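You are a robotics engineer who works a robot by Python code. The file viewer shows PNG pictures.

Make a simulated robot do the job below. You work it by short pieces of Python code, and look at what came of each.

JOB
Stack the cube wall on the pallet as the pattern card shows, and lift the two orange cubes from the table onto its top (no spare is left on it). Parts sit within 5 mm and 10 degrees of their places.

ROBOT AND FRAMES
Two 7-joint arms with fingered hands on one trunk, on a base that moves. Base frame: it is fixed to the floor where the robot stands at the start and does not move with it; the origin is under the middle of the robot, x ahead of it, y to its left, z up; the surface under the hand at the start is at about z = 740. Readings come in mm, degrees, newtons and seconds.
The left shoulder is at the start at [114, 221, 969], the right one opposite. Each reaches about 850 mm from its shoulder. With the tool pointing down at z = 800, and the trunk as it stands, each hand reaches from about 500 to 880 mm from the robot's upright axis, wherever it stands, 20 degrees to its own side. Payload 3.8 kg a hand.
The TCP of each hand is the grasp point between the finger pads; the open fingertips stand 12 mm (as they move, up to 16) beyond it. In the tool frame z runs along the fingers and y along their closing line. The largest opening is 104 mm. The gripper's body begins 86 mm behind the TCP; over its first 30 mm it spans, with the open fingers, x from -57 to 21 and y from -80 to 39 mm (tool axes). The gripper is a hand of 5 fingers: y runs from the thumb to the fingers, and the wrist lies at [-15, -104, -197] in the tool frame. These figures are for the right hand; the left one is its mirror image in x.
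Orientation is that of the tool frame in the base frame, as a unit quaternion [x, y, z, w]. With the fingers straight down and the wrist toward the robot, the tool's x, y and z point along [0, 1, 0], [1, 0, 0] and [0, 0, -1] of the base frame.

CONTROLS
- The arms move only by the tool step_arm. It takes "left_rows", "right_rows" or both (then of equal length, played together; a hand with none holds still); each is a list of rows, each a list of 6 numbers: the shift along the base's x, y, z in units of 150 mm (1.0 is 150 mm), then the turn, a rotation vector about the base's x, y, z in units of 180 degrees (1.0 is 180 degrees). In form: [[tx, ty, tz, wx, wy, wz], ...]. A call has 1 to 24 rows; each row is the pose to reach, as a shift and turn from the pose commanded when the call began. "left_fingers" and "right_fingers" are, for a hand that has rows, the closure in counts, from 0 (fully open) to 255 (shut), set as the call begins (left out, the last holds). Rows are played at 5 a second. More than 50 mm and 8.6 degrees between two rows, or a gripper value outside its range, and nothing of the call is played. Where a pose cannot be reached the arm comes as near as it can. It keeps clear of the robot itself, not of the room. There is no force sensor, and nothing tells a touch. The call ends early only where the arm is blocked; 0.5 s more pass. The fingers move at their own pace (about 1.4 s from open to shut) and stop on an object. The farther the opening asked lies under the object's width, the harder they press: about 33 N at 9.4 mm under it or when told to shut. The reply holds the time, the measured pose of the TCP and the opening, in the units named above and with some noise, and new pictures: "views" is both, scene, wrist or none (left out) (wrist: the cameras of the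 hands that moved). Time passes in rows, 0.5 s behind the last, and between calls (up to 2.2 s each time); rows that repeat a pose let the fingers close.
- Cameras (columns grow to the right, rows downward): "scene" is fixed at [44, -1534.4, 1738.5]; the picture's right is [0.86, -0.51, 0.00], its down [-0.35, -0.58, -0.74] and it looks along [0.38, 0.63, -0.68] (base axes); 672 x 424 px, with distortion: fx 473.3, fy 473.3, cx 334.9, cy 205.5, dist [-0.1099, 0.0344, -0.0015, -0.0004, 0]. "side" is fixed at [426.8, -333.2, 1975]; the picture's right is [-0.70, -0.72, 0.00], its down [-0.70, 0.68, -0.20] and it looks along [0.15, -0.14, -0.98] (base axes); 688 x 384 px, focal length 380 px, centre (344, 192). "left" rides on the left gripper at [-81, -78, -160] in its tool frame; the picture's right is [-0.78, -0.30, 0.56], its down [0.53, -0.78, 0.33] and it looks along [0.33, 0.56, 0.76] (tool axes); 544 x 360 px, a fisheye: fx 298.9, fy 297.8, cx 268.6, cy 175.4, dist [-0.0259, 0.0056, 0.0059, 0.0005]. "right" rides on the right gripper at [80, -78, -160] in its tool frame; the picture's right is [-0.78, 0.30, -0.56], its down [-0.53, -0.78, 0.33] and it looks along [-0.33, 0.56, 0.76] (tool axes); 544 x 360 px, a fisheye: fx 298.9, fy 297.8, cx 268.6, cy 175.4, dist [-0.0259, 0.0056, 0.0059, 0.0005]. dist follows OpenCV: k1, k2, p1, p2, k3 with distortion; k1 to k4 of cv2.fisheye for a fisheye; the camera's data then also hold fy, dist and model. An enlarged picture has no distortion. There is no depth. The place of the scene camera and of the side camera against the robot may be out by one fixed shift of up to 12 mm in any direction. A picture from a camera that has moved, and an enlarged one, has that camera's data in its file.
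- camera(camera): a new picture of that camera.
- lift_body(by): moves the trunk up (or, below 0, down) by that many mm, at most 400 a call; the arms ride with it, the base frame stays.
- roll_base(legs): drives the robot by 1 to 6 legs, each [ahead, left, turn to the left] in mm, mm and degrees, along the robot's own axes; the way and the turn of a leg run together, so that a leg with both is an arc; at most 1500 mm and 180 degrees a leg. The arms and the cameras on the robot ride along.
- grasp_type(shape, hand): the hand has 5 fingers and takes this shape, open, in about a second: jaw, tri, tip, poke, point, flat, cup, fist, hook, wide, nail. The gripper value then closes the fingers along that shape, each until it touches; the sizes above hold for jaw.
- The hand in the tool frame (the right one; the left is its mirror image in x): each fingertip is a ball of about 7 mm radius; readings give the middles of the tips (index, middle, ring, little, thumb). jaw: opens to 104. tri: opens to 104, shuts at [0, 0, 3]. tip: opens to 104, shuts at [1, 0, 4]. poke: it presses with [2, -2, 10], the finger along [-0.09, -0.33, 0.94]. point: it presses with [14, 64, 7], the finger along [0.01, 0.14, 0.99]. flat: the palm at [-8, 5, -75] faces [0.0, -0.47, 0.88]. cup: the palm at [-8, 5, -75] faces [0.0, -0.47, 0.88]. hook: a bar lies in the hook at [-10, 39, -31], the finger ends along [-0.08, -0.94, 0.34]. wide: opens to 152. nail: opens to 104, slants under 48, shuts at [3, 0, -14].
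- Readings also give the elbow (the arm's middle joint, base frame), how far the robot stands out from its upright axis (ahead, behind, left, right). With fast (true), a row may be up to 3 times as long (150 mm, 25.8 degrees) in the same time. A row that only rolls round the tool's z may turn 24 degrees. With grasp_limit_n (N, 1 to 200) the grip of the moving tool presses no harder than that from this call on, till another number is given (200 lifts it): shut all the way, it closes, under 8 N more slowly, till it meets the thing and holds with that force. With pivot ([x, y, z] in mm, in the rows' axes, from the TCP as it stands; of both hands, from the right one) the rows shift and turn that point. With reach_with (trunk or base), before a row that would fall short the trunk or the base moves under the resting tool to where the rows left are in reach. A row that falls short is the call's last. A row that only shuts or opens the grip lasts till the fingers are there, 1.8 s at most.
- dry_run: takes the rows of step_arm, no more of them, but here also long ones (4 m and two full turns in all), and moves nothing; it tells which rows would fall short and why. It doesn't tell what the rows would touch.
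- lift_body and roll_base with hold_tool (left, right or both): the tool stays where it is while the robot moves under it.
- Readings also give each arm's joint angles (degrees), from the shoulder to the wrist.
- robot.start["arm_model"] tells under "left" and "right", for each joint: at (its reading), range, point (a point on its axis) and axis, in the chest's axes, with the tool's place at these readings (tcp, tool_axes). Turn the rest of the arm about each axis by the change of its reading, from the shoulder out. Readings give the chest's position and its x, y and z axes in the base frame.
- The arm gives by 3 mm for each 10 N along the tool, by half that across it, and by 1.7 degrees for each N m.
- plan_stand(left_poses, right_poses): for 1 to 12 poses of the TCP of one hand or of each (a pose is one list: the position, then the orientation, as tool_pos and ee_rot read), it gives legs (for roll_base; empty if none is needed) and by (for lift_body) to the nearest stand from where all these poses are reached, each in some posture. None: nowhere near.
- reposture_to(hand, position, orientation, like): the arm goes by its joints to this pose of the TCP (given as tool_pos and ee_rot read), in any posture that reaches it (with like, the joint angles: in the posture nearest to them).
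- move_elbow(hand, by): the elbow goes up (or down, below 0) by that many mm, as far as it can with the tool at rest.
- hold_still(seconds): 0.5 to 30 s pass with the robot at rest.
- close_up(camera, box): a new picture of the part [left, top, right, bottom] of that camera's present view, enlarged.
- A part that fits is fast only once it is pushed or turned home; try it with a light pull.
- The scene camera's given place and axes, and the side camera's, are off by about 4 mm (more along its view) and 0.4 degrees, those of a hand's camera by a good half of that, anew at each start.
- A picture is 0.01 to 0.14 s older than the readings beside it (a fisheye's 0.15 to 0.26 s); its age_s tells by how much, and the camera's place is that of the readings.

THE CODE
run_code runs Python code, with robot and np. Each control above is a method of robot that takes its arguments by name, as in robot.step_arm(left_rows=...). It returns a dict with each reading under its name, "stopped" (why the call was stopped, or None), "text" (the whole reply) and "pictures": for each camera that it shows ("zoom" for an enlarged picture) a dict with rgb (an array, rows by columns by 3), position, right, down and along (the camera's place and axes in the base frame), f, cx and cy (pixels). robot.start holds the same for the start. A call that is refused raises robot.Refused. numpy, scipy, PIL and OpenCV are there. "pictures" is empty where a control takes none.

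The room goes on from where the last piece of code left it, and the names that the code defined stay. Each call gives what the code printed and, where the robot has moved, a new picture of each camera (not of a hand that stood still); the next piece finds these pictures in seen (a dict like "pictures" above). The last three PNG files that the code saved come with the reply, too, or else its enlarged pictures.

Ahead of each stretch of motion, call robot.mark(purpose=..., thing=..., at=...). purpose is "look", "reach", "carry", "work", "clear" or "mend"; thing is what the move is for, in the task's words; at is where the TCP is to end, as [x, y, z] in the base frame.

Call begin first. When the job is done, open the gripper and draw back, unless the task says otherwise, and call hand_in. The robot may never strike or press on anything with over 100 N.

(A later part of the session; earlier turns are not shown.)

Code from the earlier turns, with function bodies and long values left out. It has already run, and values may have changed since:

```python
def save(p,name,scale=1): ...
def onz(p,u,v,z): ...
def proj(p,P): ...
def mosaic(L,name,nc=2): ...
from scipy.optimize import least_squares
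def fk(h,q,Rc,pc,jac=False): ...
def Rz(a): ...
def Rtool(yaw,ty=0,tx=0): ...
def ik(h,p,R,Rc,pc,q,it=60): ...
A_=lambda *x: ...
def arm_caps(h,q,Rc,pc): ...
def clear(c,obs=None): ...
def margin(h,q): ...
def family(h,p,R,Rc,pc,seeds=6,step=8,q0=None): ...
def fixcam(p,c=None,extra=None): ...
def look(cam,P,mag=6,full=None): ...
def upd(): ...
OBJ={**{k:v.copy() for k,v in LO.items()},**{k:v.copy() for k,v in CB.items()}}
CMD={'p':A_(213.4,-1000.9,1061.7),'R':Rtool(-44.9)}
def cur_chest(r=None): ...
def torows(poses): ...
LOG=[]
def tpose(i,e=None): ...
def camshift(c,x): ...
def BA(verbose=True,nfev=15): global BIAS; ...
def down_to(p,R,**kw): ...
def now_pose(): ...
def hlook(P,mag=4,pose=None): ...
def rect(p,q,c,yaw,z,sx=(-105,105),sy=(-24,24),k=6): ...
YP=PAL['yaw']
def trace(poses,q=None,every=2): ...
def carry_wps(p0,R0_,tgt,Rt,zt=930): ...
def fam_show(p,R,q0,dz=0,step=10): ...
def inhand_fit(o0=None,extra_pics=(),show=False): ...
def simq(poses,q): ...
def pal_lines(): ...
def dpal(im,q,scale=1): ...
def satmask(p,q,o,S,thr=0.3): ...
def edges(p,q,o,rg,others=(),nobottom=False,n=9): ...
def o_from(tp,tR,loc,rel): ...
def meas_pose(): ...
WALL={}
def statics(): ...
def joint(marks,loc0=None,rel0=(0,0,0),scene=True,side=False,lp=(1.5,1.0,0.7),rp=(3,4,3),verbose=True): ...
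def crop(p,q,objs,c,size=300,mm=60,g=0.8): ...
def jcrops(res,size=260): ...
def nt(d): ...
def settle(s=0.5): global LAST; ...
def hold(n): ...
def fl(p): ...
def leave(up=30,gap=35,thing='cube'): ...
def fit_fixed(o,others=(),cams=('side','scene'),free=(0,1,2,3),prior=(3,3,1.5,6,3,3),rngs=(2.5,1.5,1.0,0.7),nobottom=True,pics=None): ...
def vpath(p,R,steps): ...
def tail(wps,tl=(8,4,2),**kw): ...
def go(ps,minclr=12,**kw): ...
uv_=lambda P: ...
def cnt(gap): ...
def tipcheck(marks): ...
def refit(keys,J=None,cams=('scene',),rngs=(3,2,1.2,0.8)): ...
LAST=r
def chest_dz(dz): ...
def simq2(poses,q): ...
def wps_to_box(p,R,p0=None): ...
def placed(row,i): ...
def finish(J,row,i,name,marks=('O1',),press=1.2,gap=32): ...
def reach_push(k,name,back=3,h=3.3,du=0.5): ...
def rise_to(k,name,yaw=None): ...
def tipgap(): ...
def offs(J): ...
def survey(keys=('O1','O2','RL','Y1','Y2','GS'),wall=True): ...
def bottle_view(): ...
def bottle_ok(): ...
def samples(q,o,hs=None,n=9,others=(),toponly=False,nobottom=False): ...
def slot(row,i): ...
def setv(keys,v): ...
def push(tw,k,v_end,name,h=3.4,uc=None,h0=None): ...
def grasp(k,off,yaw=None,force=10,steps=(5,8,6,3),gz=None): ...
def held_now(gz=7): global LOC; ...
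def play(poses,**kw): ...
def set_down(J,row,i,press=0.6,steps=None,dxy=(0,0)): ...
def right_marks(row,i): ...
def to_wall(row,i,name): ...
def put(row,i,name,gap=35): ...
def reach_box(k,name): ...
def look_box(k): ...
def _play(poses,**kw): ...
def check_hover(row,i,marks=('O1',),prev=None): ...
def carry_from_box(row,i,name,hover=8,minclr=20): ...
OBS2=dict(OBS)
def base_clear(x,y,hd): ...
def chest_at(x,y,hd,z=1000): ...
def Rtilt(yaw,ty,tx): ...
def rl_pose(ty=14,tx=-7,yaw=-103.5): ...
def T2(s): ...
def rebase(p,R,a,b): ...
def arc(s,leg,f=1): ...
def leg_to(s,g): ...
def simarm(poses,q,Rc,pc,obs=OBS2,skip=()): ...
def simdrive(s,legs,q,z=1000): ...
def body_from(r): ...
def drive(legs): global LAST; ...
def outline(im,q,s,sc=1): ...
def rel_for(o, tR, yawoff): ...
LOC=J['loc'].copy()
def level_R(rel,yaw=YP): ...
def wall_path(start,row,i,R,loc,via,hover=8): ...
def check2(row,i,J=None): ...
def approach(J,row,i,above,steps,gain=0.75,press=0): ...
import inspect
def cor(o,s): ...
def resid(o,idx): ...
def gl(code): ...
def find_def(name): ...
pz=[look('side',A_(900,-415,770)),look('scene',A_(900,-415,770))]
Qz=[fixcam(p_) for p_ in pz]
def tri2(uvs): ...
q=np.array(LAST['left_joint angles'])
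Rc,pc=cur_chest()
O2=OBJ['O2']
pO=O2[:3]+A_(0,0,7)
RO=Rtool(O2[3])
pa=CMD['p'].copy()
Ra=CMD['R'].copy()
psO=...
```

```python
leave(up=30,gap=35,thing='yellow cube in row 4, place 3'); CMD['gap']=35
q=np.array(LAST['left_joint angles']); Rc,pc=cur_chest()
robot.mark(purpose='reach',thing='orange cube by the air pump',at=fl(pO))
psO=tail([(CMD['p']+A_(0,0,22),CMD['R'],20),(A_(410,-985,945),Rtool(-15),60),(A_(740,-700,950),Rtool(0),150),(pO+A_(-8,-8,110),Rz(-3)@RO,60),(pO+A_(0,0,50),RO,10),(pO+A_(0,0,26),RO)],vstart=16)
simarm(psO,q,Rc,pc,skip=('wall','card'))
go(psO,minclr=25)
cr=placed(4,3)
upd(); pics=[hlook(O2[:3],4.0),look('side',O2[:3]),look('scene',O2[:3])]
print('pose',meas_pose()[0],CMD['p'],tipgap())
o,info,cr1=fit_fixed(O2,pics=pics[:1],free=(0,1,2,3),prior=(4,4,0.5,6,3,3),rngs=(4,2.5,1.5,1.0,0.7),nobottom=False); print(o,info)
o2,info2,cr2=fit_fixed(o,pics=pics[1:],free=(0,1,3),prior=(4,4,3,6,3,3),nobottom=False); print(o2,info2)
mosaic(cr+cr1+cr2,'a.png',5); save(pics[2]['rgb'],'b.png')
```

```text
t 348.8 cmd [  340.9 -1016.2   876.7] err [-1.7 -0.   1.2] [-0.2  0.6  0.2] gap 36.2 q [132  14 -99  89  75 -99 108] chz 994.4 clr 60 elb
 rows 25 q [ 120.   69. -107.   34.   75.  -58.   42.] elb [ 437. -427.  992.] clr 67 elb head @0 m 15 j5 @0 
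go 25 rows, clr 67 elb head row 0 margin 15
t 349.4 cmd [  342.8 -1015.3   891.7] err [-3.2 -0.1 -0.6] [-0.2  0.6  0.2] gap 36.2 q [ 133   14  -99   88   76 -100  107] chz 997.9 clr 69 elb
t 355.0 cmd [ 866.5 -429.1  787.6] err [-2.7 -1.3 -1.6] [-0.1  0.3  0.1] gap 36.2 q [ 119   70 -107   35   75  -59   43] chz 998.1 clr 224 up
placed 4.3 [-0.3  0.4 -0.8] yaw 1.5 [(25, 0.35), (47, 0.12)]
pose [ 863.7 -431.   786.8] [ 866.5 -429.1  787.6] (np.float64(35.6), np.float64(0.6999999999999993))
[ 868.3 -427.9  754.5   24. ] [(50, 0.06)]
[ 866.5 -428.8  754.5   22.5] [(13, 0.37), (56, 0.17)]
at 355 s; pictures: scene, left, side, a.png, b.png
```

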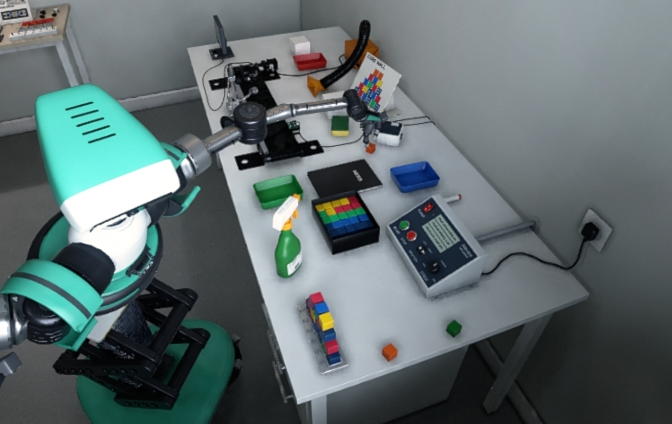

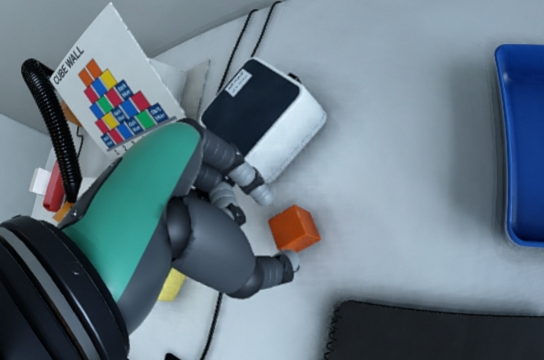

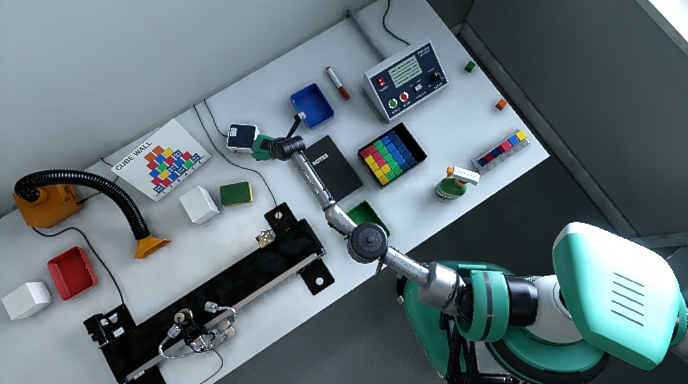

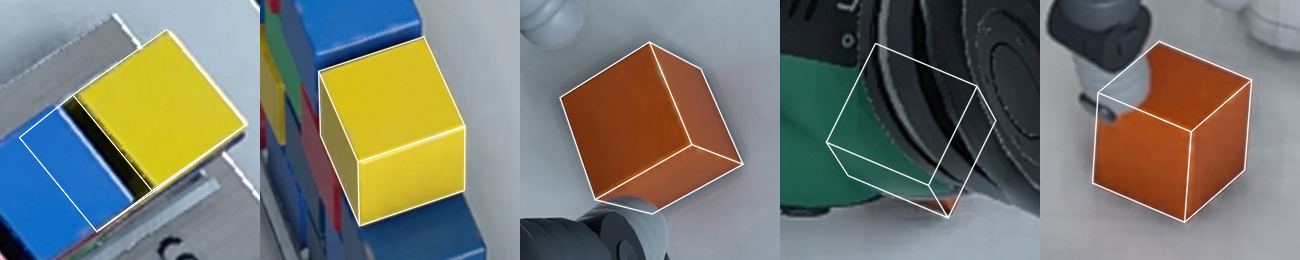

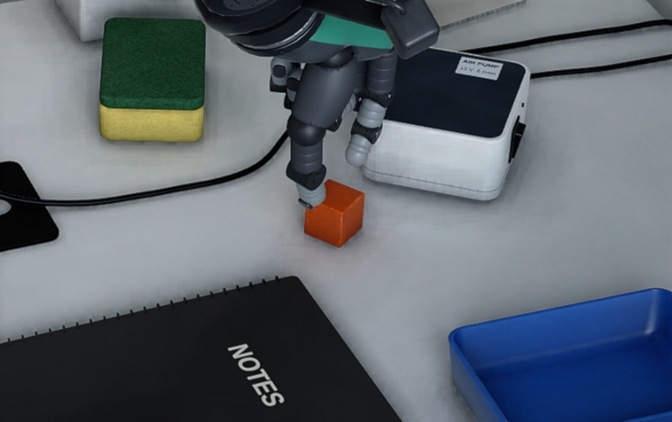

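```python
print(now_pose()[0])
OBJ['O2']=A_(868.0,-428.1,754.6,24.0)
off=0.85*(now_pose()[0]-CMD['p'])
robot.mark(purpose='reach',thing='orange cube by the air pump',at=fl(OBJ['O2'][:3]+A_(0,0,7)))
grasp('O2',off,yaw=24.0,steps=(2,5,8,7,3))
p_=look('scene',A_(880,-420,770)); save(p_['rgb'],'a.png'); print(CMD['p'],LOC)
```

```text
[ 865.1 -430.1  787.2]
t 356.3 cmd [ 869.2 -427.3  761.9] err [-0.8 -1.9 -0.2] [-0.1  0.3  0.2] gap 36.2 q [ 113   67 -106   30   78  -55   41] chz 998.1 clr 213 elb
t 357.8 cmd [ 869.2 -427.3  761.9] err [-0.8 -1.8 -0.1] [-0.1  0.3  0.2] gap 23.3 q [ 113   67 -106   30   78  -55   41] chz 998.1 clr 213 elb
  in hand [ 1.9 -0.9  6.9] [-1.3 -2.4  2.6] [('left', 53, 0.11)]
  tipgap [21.5 -0.9]
[ 869.2 -427.3  761.9] [ 1.9 -0.9  6.9]
at 358 s; pictures: scene, left, side, a.png
```

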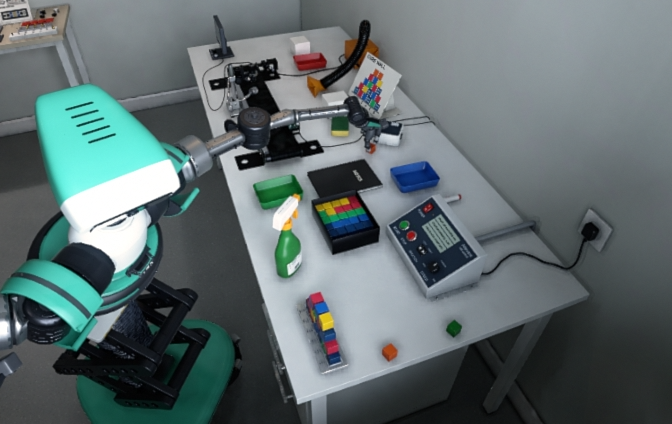

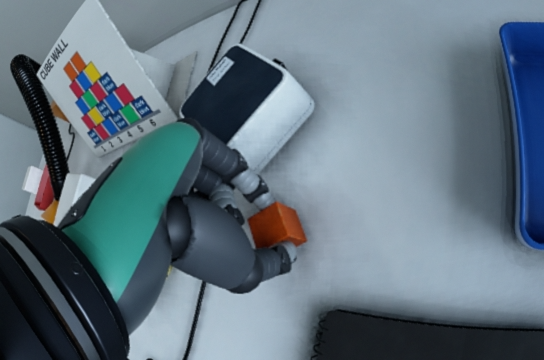

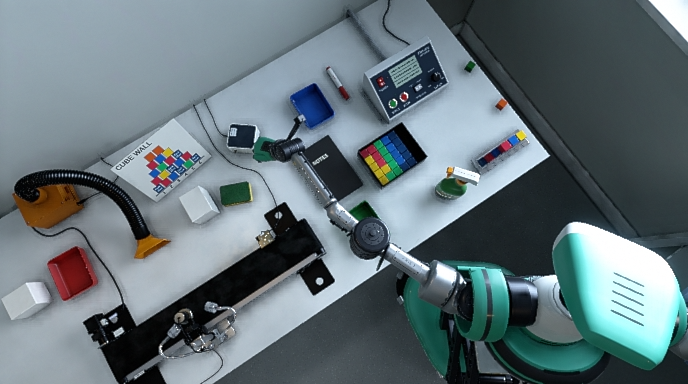

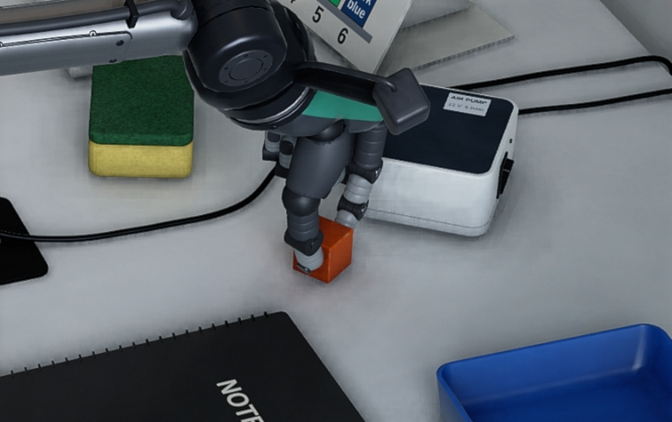

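```python
REL=A_(-1,-1.5,2.0); loc=A_(1.4,-0.6,6.7); R=Rtool(YP+1.2)
pa=CMD['p'].copy(); Ra=CMD['R'].copy()
psW=wall_path(None,5,1,R,loc,[(pa+A_(0,0,50),Ra,12),(pa+A_(-14,-18,120),Ra,50),(A_(720,-720,965),Rtool(-8),150),(A_(440,-965,985),Rtool(-22),70)])
q=np.array(LAST['left_joint angles']); Rc,pc=cur_chest()
simarm(psW,q,Rc,pc,skip=('card',)); print([p_.round() for p_,_ in psW])
robot.mark(purpose='carry',thing='orange cube to the top row, left place',at=fl(slot(5,1)-R@loc))
try: go(psW,minclr=25)
except RuntimeError as e_:
    print('ERR',e_)
    if str(e_)!='short': raise
print(CMD['p'])
J=check2(5,1); mosaic(jcrops(J),'a.png',5); print(J['loc'])
```

```text
rows 26 q [ 134.   22. -100.   99.   77.  -99.  109.] elb [ 395. -645. 1095.] clr -4 tips wall @25 m 14 j5 @21 
[array([ 869., -427.,  775.]), array([ 869., -427.,  800.]), array([ 864., -433.,  835.]), array([ 853., -452.,  875.]), array([ 834., -488.,  895.]), array([ 814., -528.,  907.]), array([ 795., -568.,  919.]), array([ 775., -608.,  931.]), array([ 754., -648.,  942.]), array([ 729., -686.,  952.]), array([ 702., -722.,  960.]), array([ 672., -756.,  966.]), array([ 639., -789.,  970.]), array([ 605., -820.,  973.]), array([ 571., -851.,  976.]), array([ 536., -881.,  978.]), array([ 501., -911.,  981.]), array([ 465., -941.,  982.]), array([ 425., -962.,  975.]), array([ 384., -970.,  958.]), array([ 356., -973.,  935.]), array([ 351., -973.,  911.]), array([ 351., -973.,  898.]), array([ 351., -973.,  890.]), array([ 351., -973.,  886.]), array([ 351., -973.,  884.])]
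go 26 rows, clr 85 elb head row 25 margin 14
t 358.8 cmd [ 869.2 -427.3  800. ] err [-1.1 -0.8 -0.3] [-0.1  0.5  0.1] gap 23.1 q [ 119   68 -104   30   75  -60   39] chz 998.1 clr 217 up
t 363.9 cmd [ 350.5 -973.5  884.1] err [-0.6  1.8 -0.1] [-0.2  0.6  0.1] gap 23.4 q [ 135   22 -101   99   78  -98  110] chz 1001.3 clr 90 elb
[ 350.5 -973.5  884.1]
  cube - slot [-0.8 -0.1  8.4] yaw 0.3 tilt [-1.4  0.1] tool-cmd [-0.6 -0.2  0.1] rel [-0.6 -1.1  1.1] [('O1', 53), ('GS', 52), ('4.3', 31), ('left', 49), ('scene', 59)]
[ 1.6 -0.8  6.4]
at 364 s; pictures: scene, left, side, a.png
```

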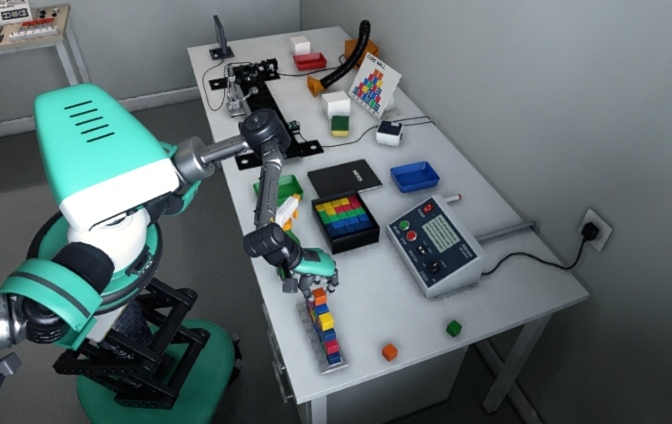

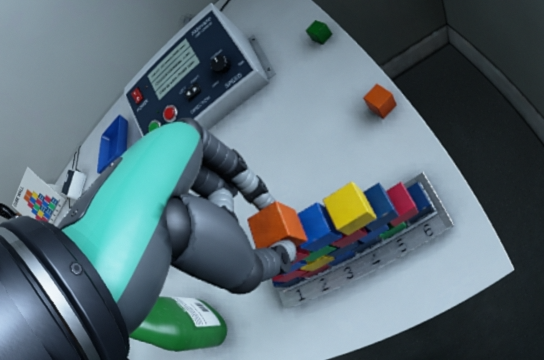

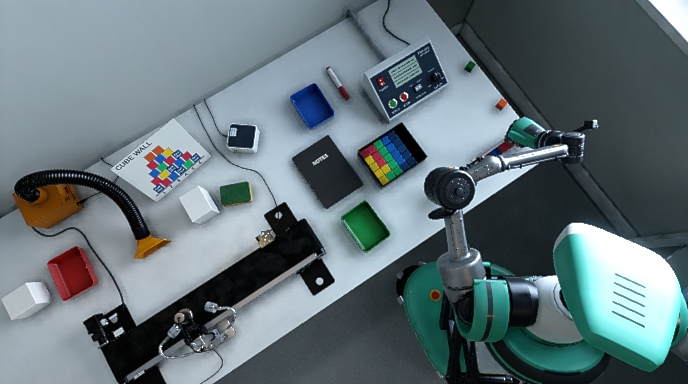

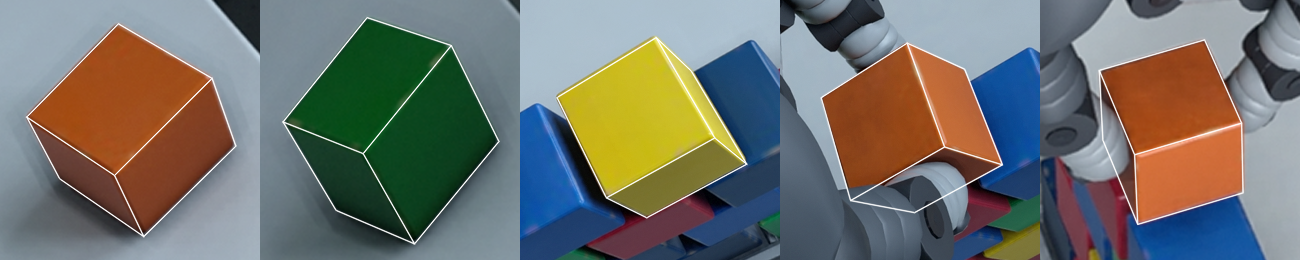

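```python
approach(J,5,1,0,(2,3,2,1.2,0.6),press=1.0)
J=check2(5,1,J); mosaic(jcrops(J),'a.png',5)
O1=OBJ['O1']; o,info,_=fit_fixed(O1,free=(0,1,3),rngs=(2.5,1.5,1)); print('O1',o,info)
q=np.array(LAST['left_joint angles']); Rc,pc=cur_chest()
OBS3=dict(OBS2); OBS3['wall']=(slot(5,1),slot(5,2),19); OBS3['wall4']=(slot(4,1),slot(4,3),19); OBS3['wall1']=(slot(1,1),slot(1,6),19); OBS3['wall3']=(slot(3,1),slot(3,4),19)
pO=O1[:3]+A_(0,0,7); pa=CMD['p']+A_(0,0,30); Ra=CMD['R'].copy()
for yw in (4.4,-85.6):
    RO=Rtool(yw)
    psO=tail([(pa+A_(0,0,15),Ra,12),(A_(425,-1050,925),Rz(0.55*(yw-YP))@Ra,50),(pO+A_(-3,4,75),RO,25),(pO+A_(0,0,45),RO,6),(pO+A_(0,0,25),RO)],start=(pa,Ra),vstart=16)
    print(yw); q1=simarm(psO[2:],q,Rc,pc,obs=OBS3); q1=simarm([(pO,RO)],q1,Rc,pc,obs=OBS3)
    c_,P_=arm_caps('left',q1,Rc,pc); print({k_:round(clear({k_:v_},OBS3)[0]) for k_,v_ in c_.items()})
```

```text
t 365.0 cmd [ 351.1 -973.7  874.7] err [0.7 1.  0.9] [-0.4  0.2  0.3] gap 23.4 q [ 134   21 -102   99   77  -98  110] chz 1001.3 clr 85 fore2
  cube - slot [ 0.3  0.1 -0.6] yaw 0.1 tilt [-0.6 -0.8] tool-cmd [-0.1 -0.1  0.4] rel [-1.  -1.3  1.3] [('O1', 51), ('GS', 59), ('4.3', 34), ('left', 48), ('scene', 59)]
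O1 [  452.7 -1114.1   754.6     4.1] [(32, 0.11), (45, 0.2)]
4.4
 rows 9 q [ 112.  -20. -109.   11.   73.  -83.   85.] elb [ 247. -793.  986.] clr 18 elb head @3 m 3 j1 @8 
 rows 1 q [ 109.  -20. -110.   11.   72.  -81.   86.] elb [ 247. -792.  974.] clr 26 elb head @0 m 3 j1 @0 SHORT
{'cam': 160, 'boom': 105, 'wr': 47, 'palm': 53, 'fing': 102, 'w6': 71, 'fore': 52, 'fore2': 44, 'elb': 26, 'up': 43}
-85.6
 rows 14 q [110.  16. -91.  54.  92. -52.  -2.] elb [ 395. -686.  988.] clr -26 fore2 head @13 m 22 j5 @0 
 rows 1 q [108.  16. -92.  53.  91. -50.  -3.] elb [ 394. -687.  977.] clr -40 fore2 head @0 m 39 j1 @0 
{'cam': 27, 'boom': 45, 'wr': 64, 'palm': 77, 'fing': 121, 'w6': 67, 'fore': 12, 'fore2': -40, 'elb': -26, 'up': -9}
at 365 s; pictures: scene, left, side, a.png
```

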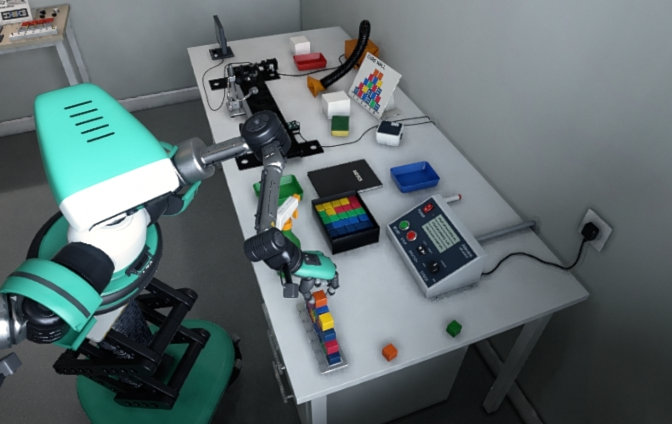

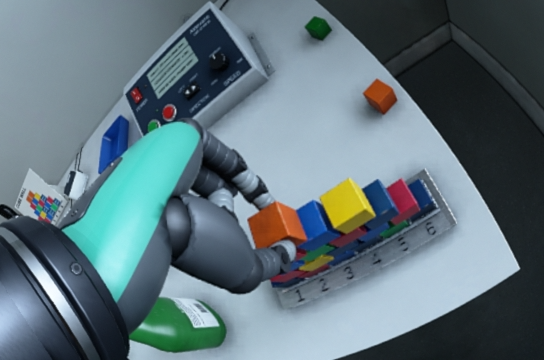

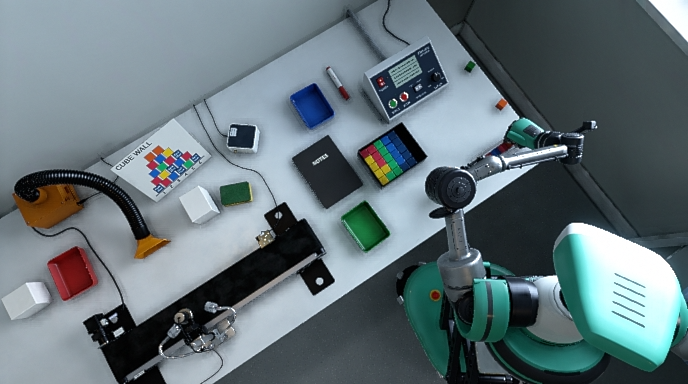

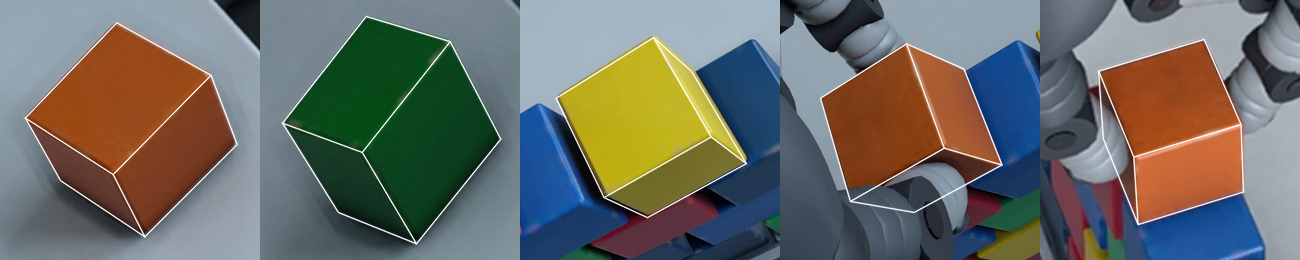

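```python
b=body_from(LAST); print(b, LAST['right_tool_pos'], LAST['right_elbow'])
def quiet(poses,q_,Rc_,pc_,obs):
    worst=(1e9,); wm=1e9; short=0; ww=(1e9,)
    ob={k_:v_ for k_,v_ in obs.items() if k_ in('head','head2','body','neck')}; ow={k_:v_ for k_,v_ in obs.items() if k_.startswith('wall')}
    for i_,(p_,R_) in enumerate(poses):
        q_,n_=ik('left',p_,R_,Rc_,pc_,q_); c_,P_=arm_caps('left',q_,Rc_,pc_)
        worst=min(worst,clear(c_,ob)+(i_,)); ww=min(ww,clear({k_:v_ for k_,v_ in c_.items() if k_ not in('fing','palm')},ow)+(i_,)); wm=min(wm,margin('left',q_)[0]); short=max(short,n_)
    return q_,worst,ww,wm,short
RO=Rtool(4.3); pu=CMD['p']+A_(0,0,45)
qu,_,_,_,_=quiet([(CMD['p']+A_(0,0,z_),CMD['R']) for z_ in (15,30,45)],q,Rc,pc,OBS3)
for g in [(-78,-640,-46.6),(-70,-660,-46.6),(-60,-680,-46.6),(-90,-690,-46.6),(-60,-640,-52),(-50,-620,-55),(-70,-660,-52),(-40,-640,-46.6),(-100,-700,-40)]:
    Rc2,pc2=chest_at(*g,1001); p2,R2,_=fk('left',qu,Rc2,pc2)
    psO=tail([(pO+A_(-12,14,140),RO,40),(pO+A_(0,0,60),RO,10),(pO+A_(0,0,25),RO)],start=(p2,R2))+[(pO+A_(0,0,12),RO),(pO,RO)]
    q1,w1,ww1,m1,s1=quiet(psO,qu,Rc2,pc2,OBS3)
    psW=wall_path((pO,RO),5,2,Rtool(YP),A_(0.3,0,6.5),[(pO+A_(0,0,50),RO,12),(pO+A_(-10,12,160),RO,50)])
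    q2,w2,ww2,m2,s2=quiet(psW,q1,Rc2,pc2,OBS3)
    print(g,base_clear(*g),'tool',p2.round(),'| pick q',q1.round(),'bot %.0f %s wall %.0f m %.0f s %.0f'%(w1[0],w1[1],ww1[0],m1,s1),'| put bot %.0f m %.0f s %.0f'%(w2[0],m2,s2))
z1=robot.close_up(camera='side',box=[458,190,688,384])['pictures']['zoom']['rgb']; save(z1,'a.png')
save(robot.camera(camera='right')['pictures']['right']['rgb'],'b.png')
```

```text
[ -77.5 -586.2  -46.6] [-174.4, -1175.4, 998.1] [-433.0, -846.2, 1102.1]
(-78, -640, -46.6) (71, 135, 134) tool [  351. -1028.   918.] | pick q [ 118.    4. -110.   57.   71.  -87.  105.] bot -15 elb wall 48 m 14 s 0 | put bot -9 m 15 s 0
(-70, -660, -46.6) (57, 133, 122) tool [  359. -1048.   918.] | pick q [ 120.    9. -110.   67.   71.  -88.  110.] bot -4 elb wall 48 m 14 s 0 | put bot 1 m 13 s 0
(-60, -680, -46.6) (42, 136, 108) tool [  369. -1068.   918.] | pick q [ 121.   13. -110.   75.   71.  -90.  114.] bot 6 up wall 48 m 14 s 0 | put bot 11 m 12 s 0
(-90, -690, -46.6) (70, 104, 136) tool [  339. -1078.   918.] | pick q [ 121.   16. -111.   74.   70.  -88.  111.] bot 1 elb wall 48 m 14 s 0 | put bot 7 m 14 s 0
(-60, -640, -52) (45, 137, 117) tool [  331. -1066.   918.] | pick q [ 120.   14. -111.   69.   71.  -90.  112.] bot 1 elb wall 48 m 14 s 0 | put bot 6 m 11 s 0
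(-50, -620, -55) (38, 149, 113) tool [  318. -1066.   918.] | pick q [ 120.   15. -111.   68.   71.  -90.  113.] bot 1 elb wall 48 m 14 s 0 | put bot 6 m 10 s 0
(-70, -660, -52) (50, 119, 123) tool [  321. -1086.   918.] | pick q [ 121.   19. -111.   75.   70.  -90.  113.] bot 6 up wall 48 m 14 s 0 | put bot 11 m 11 s 0
(-40, -640, -46.6) (36, 169, 96) tool [  389. -1028.   918.] | pick q [ 119.    3. -110.   62.   72.  -89.  111.] bot -5 elb wall 48 m 14 s 0 | put bot 0 m 12 s 0
(-100, -700, -40) (87, 113, 145) tool [  371. -1036.   918.] | pick q [ 119.    6. -110.   66.   70.  -86.  106.] bot -9 elb wall 48 m 15 s 0 | put bot -3 m 17 s 0
at 365 s; pictures: a.png, b.png
```

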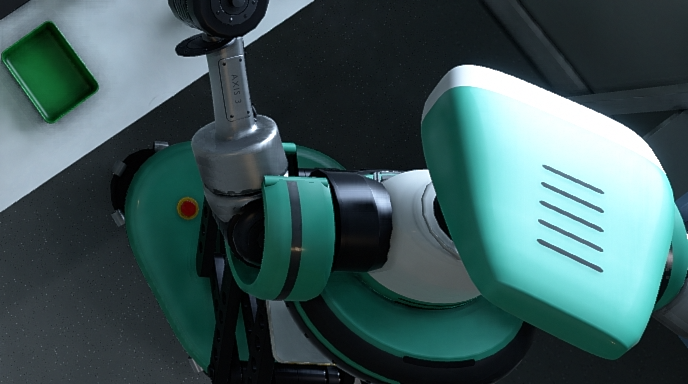

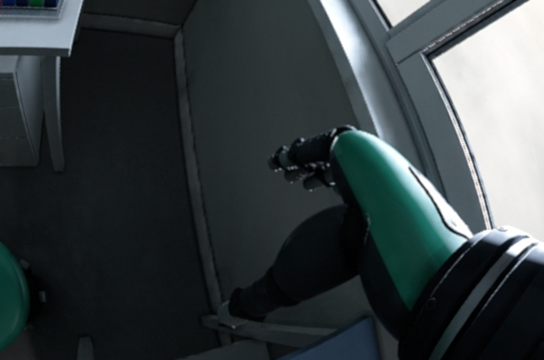

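```python
OB={k_:v_ for k_,v_ in OBS3.items() if k_ in('head','head2','body','neck')}
def bestfam(p_,R_,Rc_,pc_,q0,mm=8):
    F_=family('left',p_,R_,Rc_,pc_,seeds=1,step=6,q0=q0); out=[]
    for q_ in F_:
        if margin('left',q_)[0]<mm: continue
        c_,P_=arm_caps('left',q_,Rc_,pc_); out.append((clear(c_,OB)[0],q_,P_[3]))
    return max(out,key=lambda x_:x_[0]) if out else None
print('trunk now',LAST['chest position'])
for g in [(-77.5,-586,-46.6),(-78,-620,-46.6),(-78,-640,-46.6),(-70,-660,-46.6),(-62,-630,-52)]:
    for z_ in (1000,1060,1120):
        Rc2,pc2=chest_at(*g,z_); bf=bestfam(pO,RO,Rc2,pc2,A_(118,4,-110,57,71,-87,105))
        print(g,z_,None if bf is None else ('clr %.0f'%bf[0],bf[1].round(),bf[2].round()))
# right arm option
qr=np.array(LAST['right_joint angles']); Rc,pc=cur_chest()
for p_,R_ in ((pO,RO),(slot(5,2)+A_(0,0,7),Rtool(YP))):
    q_,n_=ik('right',p_,R_,Rc,pc,qr,200); print('right',q_.round(),n_,margin('right',q_),arm_caps('right',q_,Rc,pc)[1][3])
```

```text
trunk now [-28.6, -638.0, 1001.3]
(-77.5, -586, -46.6) 1000 None
(-77.5, -586, -46.6) 1060 None
(-77.5, -586, -46.6) 1120 None
(-78, -620, -46.6) 1000 ('clr 26', array([ 127.,   -8., -136.,   48.,   99.,  -75.,  102.]), array([ 306., -793., 1049.]))
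(-78, -620, -46.6) 1060 ('clr 41', array([ 111.,  -12., -137.,   34.,   95.,  -72.,   99.]), array([ 283., -797., 1051.]))
(-78, -620, -46.6) 1120 None
(-78, -640, -46.6) 1000 ('clr 40', array([ 131.,   -4., -136.,   57.,   97.,  -74.,  107.]), array([ 322., -797., 1067.]))
(-78, -640, -46.6) 1060 ('clr 54', array([ 116.,   -7., -136.,   47.,   93.,  -71.,  106.]), array([ 306., -802., 1077.]))
(-78, -640, -46.6) 1120 ('clr 64', array([  96.,  -13., -136.,   25.,   90.,  -68.,   98.]), array([ 264., -807., 1065.]))
(-70, -660, -46.6) 1000 ('clr 62', array([ 136.,   -2., -139.,   67.,   99.,  -71.,  111.]), array([ 332., -805., 1091.]))
(-70, -660, -46.6) 1060 ('clr 70', array([ 120.,   -3., -136.,   58.,   91.,  -71.,  112.]), array([ 329., -809., 1098.]))
(-70, -660, -46.6) 1120 ('clr 79', array([ 103.,   -7., -136.,   44.,   88.,  -68.,  108.]), array([ 304., -813., 1100.]))
(-62, -630, -52) 1000 ('clr 51', array([ 133.,    3., -136.,   65.,   96.,  -75.,  112.]), array([ 347., -801., 1081.]))
(-62, -630, -52) 1060 ('clr 66', array([ 119.,    1., -137.,   57.,   92.,  -72.,  112.]), array([ 335., -807., 1095.]))
(-62, -630, -52) 1120 ('clr 73', array([ 102.,   -4., -137.,   41.,   89.,  -69.,  109.]), array([ 308., -810., 1096.]))
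right [-66. 147.  79.  69.  98. -38.  -6.] 136.64882923109553 (np.float64(0.0), 0) [  -82.4 -1098.6  1000. ]
right [-61. 147.  94. 100.  77. -66.  37.] 15.046008060435279 (np.float64(0.0), 1) [  -83.9 -1096.4  1028.1]
at 365 s; pictures: none, as the robot has not moved
```

```python
pr=robot.camera(camera='right')['pictures']['right']; psd=robot.camera(camera='side')['pictures']['side']
def tri3(obs,X0):
    def f_(X): return np.concatenate([proj(q_,X)[0]-np.array(u_) for q_,u_ in obs])
    r_=least_squares(f_,X0); return r_.x,np.abs(r_.fun).max()
print(pr.keys(), pr.get('model'))
for uv in [(652,318),(680,290)]: print(uv,tri3([(pr,(372,320)),(psd,uv)],A_(-400,-1200,600)))
for z_ in (0,400,700,900,1100): print(z_,onz(psd,652,318,z_) if True else 0)
print(proj(psd,A_(-174,-1175,998)),proj(psd,A_(-433,-846,1102)))
zr=robot.close_up(camera='right',box=[180,200,480,360])['pictures']['zoom']['rgb']; save((255*(zr/255.)**0.6).astype(np.uint8),'a.png')
g=(-70,-660,-46.6); Rc2,pc2=chest_at(*g,1001); p2,R2,_=fk('left',qu,Rc2,pc2)
F_=family('left',p2,R2,Rc2,pc2,seeds=1,step=8,q0=qu); F_.sort(key=lambda q_:-q_[2])
for q_ in F_:
    el=arm_caps('left',q_,Rc2,pc2)[1][3]
    if el[2]<1090: continue
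    psO=tail([(pO+A_(-12,14,140),RO,40),(pO+A_(0,0,60),RO,10),(pO+A_(0,0,25),RO)],start=(p2,R2))+[(pO+A_(0,0,12),RO),(pO,RO)]
    q1,w1,ww1,m1,s1=quiet(psO,q_,Rc2,pc2,OBS3)
    psW=wall_path((pO,RO),5,2,Rtool(YP),A_(0.3,0,6.5),[(pO+A_(0,0,50),RO,12),(pO+A_(-10,12,160),RO,50)])
    q2,w2,ww2,m2,s2=quiet(psW,q1,Rc2,pc2,OBS3)
    print(q_.round(),el.round(),'| pick q',q1.round(),'bot %.0f %s wall %.0f m %.0f s %.0f'%(w1[0],w1[1],ww1[0],m1,s1),'| put bot %.0f m %.0f s %.0f'%(w2[0],m2,s2))
```

```text
dict_keys(['position', 'right', 'down', 'along', 'f', 'cx', 'cy', 'fy', 'dist', 'model', 'age_s', 'rgb']) fisheye
(652, 318) (array([-22044944.6, -21753937.6, -35762198.5]), np.float64(74.4195116856929))
(680, 290) (array([-21631941.9, -23864584.5, -34650713.1]), np.float64(60.83307137918251))
0 [ -799.2 -1273.     -0. ]
400 [ -550.9 -1082.7   400. ]
700 [-364.6 -939.9  700. ]
900 [-240.5 -844.7  900. ]
1100 [-116.4 -749.6 1100. ]
[[737.8 210.7]] [[802.8 397.8]]
[ 133.   21.  -95.   96.   77. -104.  105.] [ 402. -723. 1096.] | pick q [ 117.   10. -106.   67.   66.  -91.  109.] bot -15 elb wall 48 m 11 s 0 | put bot -10 m 10 s 0
[ 137.   21.  -99.   96.   80. -101.  106.] [ 396. -719. 1112.] | pick q [ 120.    9. -110.   67.   71.  -88.  110.] bot -4 elb wall 48 m 14 s 0 | put bot 1 m 13 s 0
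[ 142.   20. -104.   96.   84.  -97.  106.] [ 388. -716. 1129.] | pick q [ 122.    8. -115.   67.   75.  -86.  110.] bot 7 elb wall 48 m 18 s 0 | put bot 12 m 17 s 0
[ 146.   19. -108.   96.   88.  -94.  107.] [ 379. -714. 1145.] | pick q [ 125.    6. -119.   67.   79.  -83.  111.] bot 18 elb wall 48 m 21 s 0 | put bot 24 m 20 s 0
[ 150.   18. -113.   96.   91.  -90.  107.] [ 368. -711. 1160.] | pick q [ 128.    5. -124.   67.   84.  -80.  111.] bot 29 elb wall 48 m 21 s 0 | put bot 34 m 15 s 0
[ 153.   16. -117.   96.   95.  -87.  107.] [ 356. -710. 1174.] | pick q [ 130.    3. -128.   67.   88.  -78.  112.] bot 39 elb wall 48 m 18 s 0 | put bot 44 m 11 s 0
[ 157.   14. -121.   96.   99.  -83.  106.] [ 342. -709. 1188.] | pick q [ 133.    1. -133.   67.   93.  -75.  112.] bot 49 elb wall 48 m 14 s 0 | put bot 55 m 6 s 0
[ 161.   11. -126.   96.  103.  -79.  105.] [ 327. -708. 1200.] | pick q [ 135.   -1. -137.   67.   98.  -72.  111.] bot 59 elb wall 48 m 10 s 0 | put bot 65 m 2 s 0
[ 164.    9. -129.   96.  107.  -76.  104.] [ 311. -708. 1212.] | pick q [ 137.   -3. -141.   67.  102.  -70.  111.] bot 69 elb wall 48 m 6 s 0 | put bot 74 m 2 s 0
[ 167.    6. -133.   96.  111.  -72.  103.] [ 294. -709. 1221.] | pick q [ 139.   -6. -146.   67.  107.  -67.  110.] bot 77 up wall 48 m 1 s 0 | put bot 82 m 2 s 0
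at 365 s; pictures: a.png
```

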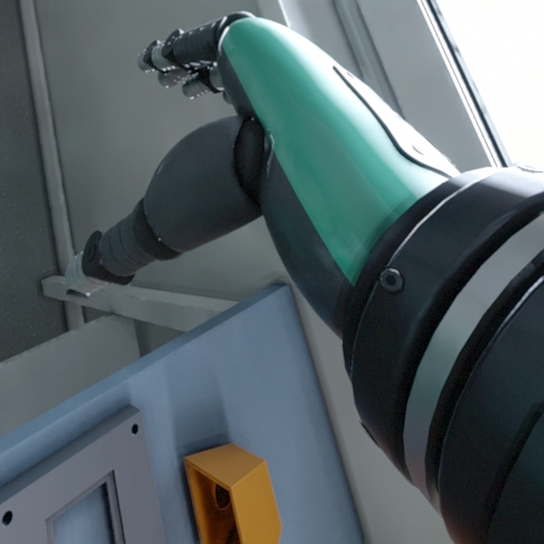

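```python
leave(up=48,gap=35,thing='orange cube in the top row, left place'); CMD['gap']=35
b=body_from(LAST); g=(-70,-665,-46.6); q=np.array(LAST['left_joint angles'])
w_,info,cr=fit_fixed(np.r_[slot(5,1),YP],list(WALL.values()),cams=('scene',),prior=(2,2,0.3,5,3,3)); print('5.1',nt(w_[:3]-slot(5,1)),w_[3]-YP,info)
assert np.abs(w_[:2]-slot(5,1)[:2]).max()<3 and info[0][0]>20
s=simdrive(b,[leg_to(b,g)],q,z=1001)
robot.mark(purpose='reach',thing='last orange cube',at=fl(pO))
b=drive([leg_to(b,g)])
cr=placed(5,1); mosaic(cr,'a.png')
q=np.array(LAST['left_joint angles']); Rc,pc=cur_chest(); p2,R2,_=fk('left',q,Rc,pc)
F_=family('left',p2,R2,Rc,pc,seeds=1,step=8,q0=q); F_.sort(key=lambda q_:-q_[2])
for q_ in F_:
    el=arm_caps('left',q_,Rc,pc)[1][3]
    if el[2]<1100: continue
    psO=tail([(pO+A_(-12,14,140),RO,40),(pO+A_(0,0,60),RO,10),(pO+A_(0,0,25),RO)],start=(p2,R2))+[(pO+A_(0,0,12),RO),(pO,RO)]
    q1,w1,ww1,m1,s1=quiet(psO,q_,Rc,pc,OBS3)
    psW=wall_path((pO,RO),5,2,Rtool(YP),A_(0.3,0,6.5),[(pO+A_(0,0,50),RO,12),(pO+A_(-10,12,160),RO,50)])
    q2,w2,ww2,m2,s2=quiet(psW,q1,Rc,pc,OBS3)
    print(q_.round(),el.round(),'| pick q',q1.round(),'bot %.0f %s wall %.0f m %.0f s %.0f'%(w1[0],w1[1],ww1[0],m1,s1),'| put bot %.0f m %.0f s %.0f'%(w2[0],m2,s2))
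print(LAST['left_elbow'])
```

```text
t 367.5 cmd [ 351.1 -973.7  922.7] err [ 0.6 -0.5 -1. ] [-0.3  0.3  0.3] gap 35.4 q [ 137   21  -98   96   80 -102  106] chz 1001.3 clr 101 elb
5.1 [-0.2 -0.2  0. ] 0.8834780429176323 [(51, 0.17)]
 drive to [ -70.  -665.   -46.6] arm clr 26 tips wall (0, np.float64(0.0)) base [ 55. 131. 121.]
base [-70.3, -662.2, -46.5] body [ -70.8 -664.4  -46.5] clear (56, 131, 122) tool [  358.6 -1051.2   922.3] rode [  358.6 -1051.    922.7] dyaw 0.08 stopped None
placed 5.1 [-2.2 -0.4 -0. ] yaw 0.8 [(1, 0.02), (5, 0.01)]
[ 137.   21.  -98.   95.   80. -102.  105.] [ 396. -722. 1111.] | pick q [ 119.   10. -110.   68.   70.  -89.  110.] bot -5 elb wall 48 m 13 s 0 | put bot 0 m 13 s 0
[ 141.   20. -103.   95.   84.  -98.  106.] [ 388. -719. 1127.] | pick q [ 122.    9. -114.   68.   74.  -86.  111.] bot 6 elb wall 48 m 17 s 0 | put bot 12 m 17 s 0
[ 145.   19. -107.   95.   88.  -95.  106.] [ 379. -716. 1143.] | pick q [ 125.    7. -119.   68.   79.  -84.  111.] bot 17 elb wall 48 m 20 s 0 | put bot 23 m 20 s 0
[ 149.   18. -112.   95.   91.  -91.  106.] [ 369. -713. 1158.] | pick q [ 128.    6. -123.   68.   83.  -81.  112.] bot 28 elb wall 48 m 22 s 0 | put bot 34 m 16 s 0
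[ 153.   16. -116.   95.   95.  -88.  106.] [ 357. -712. 1172.] | pick q [ 130.    4. -128.   68.   88.  -78.  112.] bot 39 elb wall 48 m 18 s 0 | put bot 44 m 11 s 0
[ 157.   14. -121.   95.   99.  -84.  105.] [ 343. -710. 1186.] | pick q [ 132.    2. -132.   68.   92.  -75.  112.] bot 49 elb wall 48 m 15 s 0 | put bot 55 m 7 s 0
[ 160.   12. -125.   95.  103.  -80.  105.] [ 329. -710. 1199.] | pick q [ 135.   -0. -137.   68.   97.  -72.  112.] bot 59 elb wall 48 m 10 s 0 | put bot 65 m 3 s 0
[ 164.   10. -129.   95.  107.  -77.  104.] [ 313. -710. 1210.] | pick q [ 137.   -2. -141.   68.  101.  -70.  111.] bot 69 elb wall 48 m 6 s 0 | put bot 74 m 2 s 0
[ 167.    7. -133.   95.  111.  -73.  103.] [ 296. -710. 1220.] | pick q [ 139.   -5. -145.   68.  106.  -67.  110.] bot 77 up wall 48 m 2 s 0 | put bot 82 m 3 s 0
[ 170.    4. -136.   95.  115.  -70.  101.] [ 279. -712. 1228.] | pick q [ 139.   -6. -147.   68.  108.  -66.  110.] bot 81 up wall 48 m 0 s 0 | put bot 85 m 1 s 0
[391.0, -721.2, 1112.9]
at 369 s; pictures: scene, right, left, side, a.png
```

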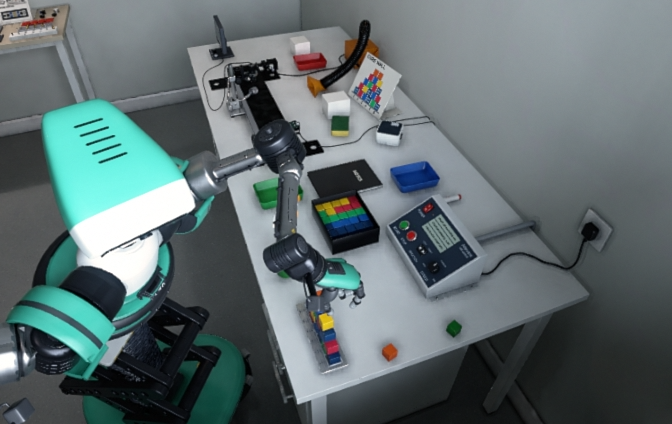

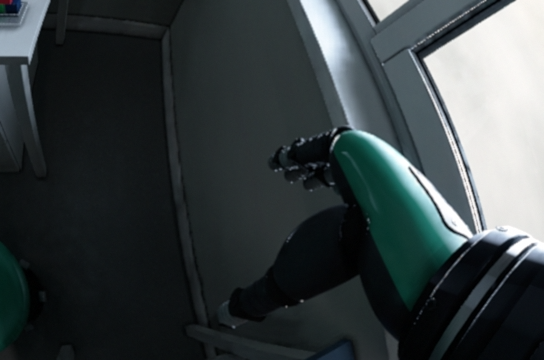

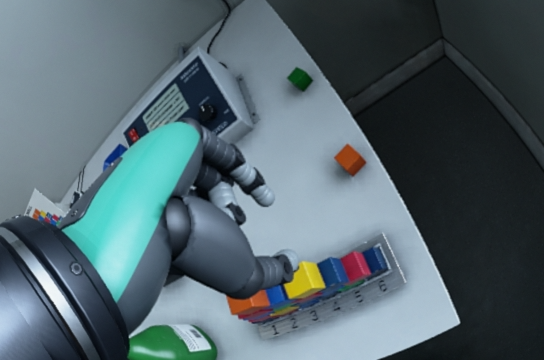

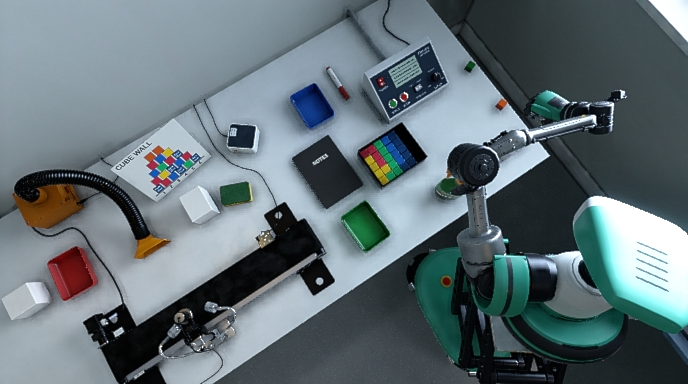

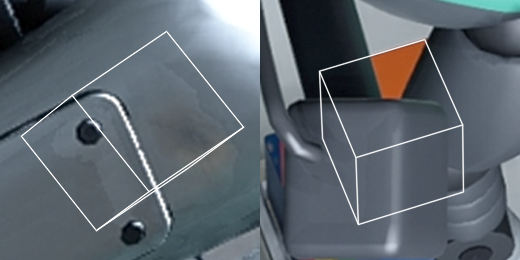

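```python
WALL['5.1']=w_
robot.mark(purpose='reach',thing='last orange cube',at=fl(pO))
r=robot.move_elbow(hand='left',by=70); LAST=r; print(r['stopped'],r['left_elbow'],r['left_joint angles'],A_(*r['left_tool_pos'])-CMD['p'])
q=np.array(LAST['left_joint angles']); Rc,pc=cur_chest()
psO=tail([(pO+A_(-14,12,145),RO,45),(pO+A_(0,0,60),RO,10),(pO+A_(0,0,25),RO)])
q1,w1,ww1,m1,s1=quiet(psO+[(pO,RO)],q,Rc,pc,OBS3); print(len(psO),q1.round(),w1,ww1,m1,s1)
assert w1[0]>30 and ww1[0]>25
try: go(psO,minclr=30)
except RuntimeError as e_:
    print('ERR',e_)
    if str(e_)!='short': raise
J=joint(['O1','GS'],verbose=True); mosaic(jcrops(J),'a.png'); print(tipgap(),LAST['left_elbow'])
upd(); pics=[hlook(O1[:3],4.0)]
o,info,cr1=fit_fixed(O1,pics=pics,free=(0,1,2,3),prior=(4,4,0.5,6,3,3),rngs=(4,2.5,1.5,1.0,0.7),nobottom=False); print(o,info,now_pose()[0]-CMD['p'])
q=np.array(LAST['left_joint angles']); Rc,pc=cur_chest(); print(quiet([(pO+A_(0,0,12),RO),(pO,RO)],q,Rc,pc,OBS3))
```

```text
None [350.1, -710.9, 1178.3] [155.0, 15.2, -118.6, 95.3, 97.0, -85.5, 105.7] [ 0.5 -0.9 -0.9]
10 [ 132.    3. -130.   68.   90.  -76.  112.] (np.float64(44.53738174919556), 'elb', 'head', 10) (np.float64(48.11723544003253), 'wr', 'wall', 10) 15.918934497946594 0.23596048494374494
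go 10 rows, clr 55 elb head row 9 margin 16
t 373.0 cmd [  452.9 -1114.1   786.6] err [ 0.4 -0.5 -0.4] [-0.   0.3  0.2] gap 35.7 q [ 128    8 -118   68   81  -85  109] chz 999.6 clr 29 elb
tool-cmd [-0.8  1.2 -0. ] (vs readings [-0.8  1.3  0.1] ) rot [0.  0.4 0.1] [('O1', 51, 0.04), ('GS', 34, 0.06)]
(np.float64(35.7), np.float64(-0.8499999999999996)) [367.1, -787.3, 1062.2]
[  453.7 -1115.3   754.6     3.1] [(53, 0.09)] [-0.  -0.1 -0. ]
(array([ 125.5,    7.3, -119.4,   67.9,   79.4,  -83.1,  111.4]), (np.float64(19.187579113961505), 'elb', 'head', 1), (np.float64(48.00980774610258), 'wr', 'wall', 1), np.float64(27.586180153276615), np.float64(0.19784224631413502))
at 373 s; pictures: scene, left, side, a.png
```

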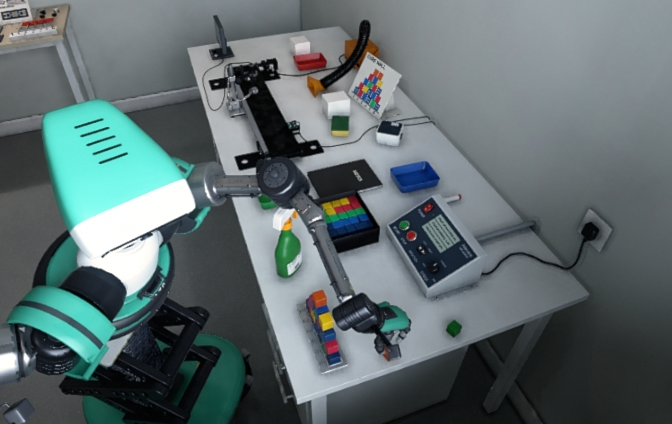

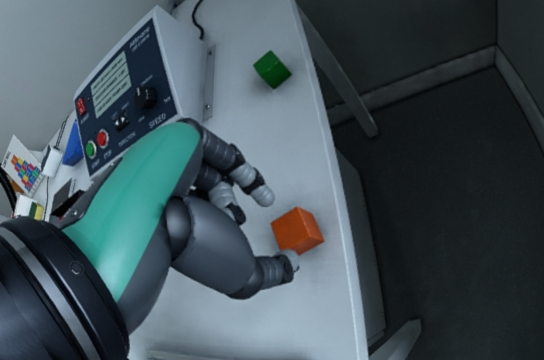

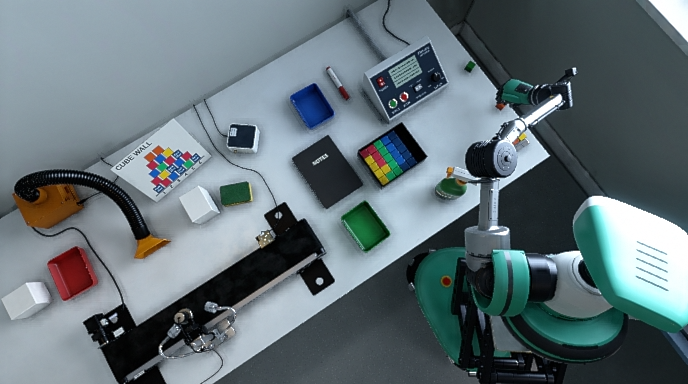

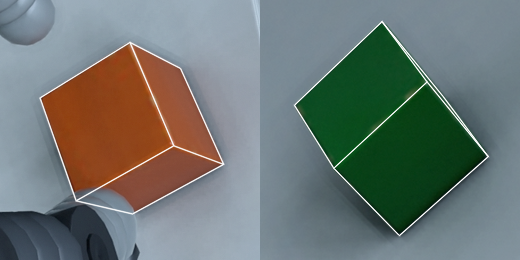

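```python
p_=look('scene',A_(360,-780,990),4); save(p_['rgb'],'a.png')
p2_=look('side',A_(360,-780,990),4); save(p2_['rgb'],'b.png')
print(bottle_ok())
for l in LOG[-6:]: print(l['r']['clock'],l['r']['left_joint angles'],l['r']['left_elbow'])
q=np.array(LAST['left_joint angles']); Rc,pc=cur_chest(); p2,R2,_=fk('left',q,Rc,pc)
F_=family('left',p2,R2,Rc,pc,seeds=1,step=6,q0=q); F_.sort(key=lambda q_:-q_[2])
for q_ in F_:
    el=arm_caps('left',q_,Rc,pc)[1][3]
    if el[2]<1030: continue
    q1,w1,ww1,m1,s1=quiet([(pO+A_(0,0,12),RO),(pO,RO)],q_,Rc,pc,OBS3)
    psW=wall_path((pO,RO),5,2,Rtool(YP),A_(0.3,0,6.5),[(pO+A_(0,0,50),RO,12),(pO+A_(-10,12,160),RO,50)])
    q2,w2,ww2,m2,s2=quiet(psW,q1,Rc,pc,OBS3)
    print(q_.round(),el.round(),'| pick bot %.0f %s m %.0f'%(w1[0],w1[1],m1),'| put',q2.round(),'bot %.0f m %.0f s %.0f'%(w2[0],m2,s2))
```

```text
0.99
357.8 [113.3, 67.1, -105.6, 29.8, 78.4, -55.0, 41.2] [442.4, -437.4, 984.4]
358.8 [118.6, 67.5, -104.1, 30.2, 74.9, -59.5, 39.3] [442.0, -434.8, 999.4]
363.9 [134.8, 22.0, -101.3, 99.1, 78.0, -97.9, 109.9] [393.9, -641.7, 1099.4]
365.0 [134.1, 21.3, -101.9, 98.7, 77.4, -98.0, 109.9] [394.1, -649.2, 1096.3]
367.5 [137.0, 21.2, -98.3, 95.6, 80.0, -101.5, 105.6] [389.5, -644.8, 1113.5]
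373.0 [127.6, 7.9, -118.1, 67.8, 80.9, -84.8, 109.4] [367.1, -787.3, 1062.2]
[ 121.   11. -107.   68.   71.  -91.  108.] [ 382. -783. 1032.] | pick bot -8 elb m 25 | put [ 135.   29.  -99.  112.   78. -101.  114.] bot -3 m 12 s 0
[ 123.   10. -111.   68.   74.  -89.  108.] [ 379. -784. 1042.] | pick bot 1 elb m 27 | put [ 139.   29. -103.  112.   81.  -98.  114.] bot 7 m 15 s 0
[ 125.    9. -114.   68.   77.  -87.  109.] [ 375. -785. 1051.] | pick bot 10 elb m 29 | put [ 143.   28. -107.  112.   83.  -95.  115.] bot 16 m 18 s 0
[ 128.    8. -118.   68.   81.  -85.  109.] [ 370. -787. 1061.] | pick bot 19 elb m 28 | put [ 147.   27. -110.  112.   86.  -92.  115.] bot 25 m 20 s 0
[ 130.    7. -122.   68.   84.  -83.  110.] [ 365. -789. 1069.] | pick bot 28 elb m 24 | put [ 151.   25. -114.  112.   88.  -89.  115.] bot 33 m 16 s 0
[ 132.    5. -125.   68.   88.  -80.  110.] [ 359. -791. 1078.] | pick bot 36 elb m 20 | put [ 154.   24. -118.  112.   91.  -85.  115.] bot 42 m 12 s 0
[ 134.    4. -129.   68.   91.  -78.  110.] [ 352. -794. 1086.] | pick bot 44 elb m 17 | put [ 158.   22. -121.  112.   94.  -82.  115.] bot 50 m 9 s 0
[ 136.    2. -132.   68.   95.  -76.  110.] [ 345. -796. 1094.] | pick bot 53 elb m 13 | put [ 161.   20. -125.  112.   96.  -78.  115.] bot 58 m 5 s 0
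[ 137.    1. -136.   68.   99.  -74.  109.] [ 337. -799. 1101.] | pick bot 61 elb m 10 | put [ 165.   17. -128.  112.   99.  -75.  114.] bot 66 m 2 s 0
[ 139.   -1. -139.   68.  102.  -72.  109.] [ 329. -802. 1107.] | pick bot 68 up m 7 | put [ 164.   18. -127.  112.   99.  -76.  114.] bot 73 m 2 s 0
[ 141.   -3. -142.   68.  106.  -70.  108.] [ 320. -805. 1113.] | pick bot 75 up m 3 | put [ 162.   19. -125.  112.   97.  -78.  115.] bot 79 m 4 s 0
[ 142.   -5. -146.   68.  110.  -67.  108.] [ 311. -808. 1118.] | pick bot 80 up m 1 | put [ 164.   18. -127.  112.   99.  -76.  114.] bot 84 m 1 s 0
at 373 s; pictures: a.png, b.png
```

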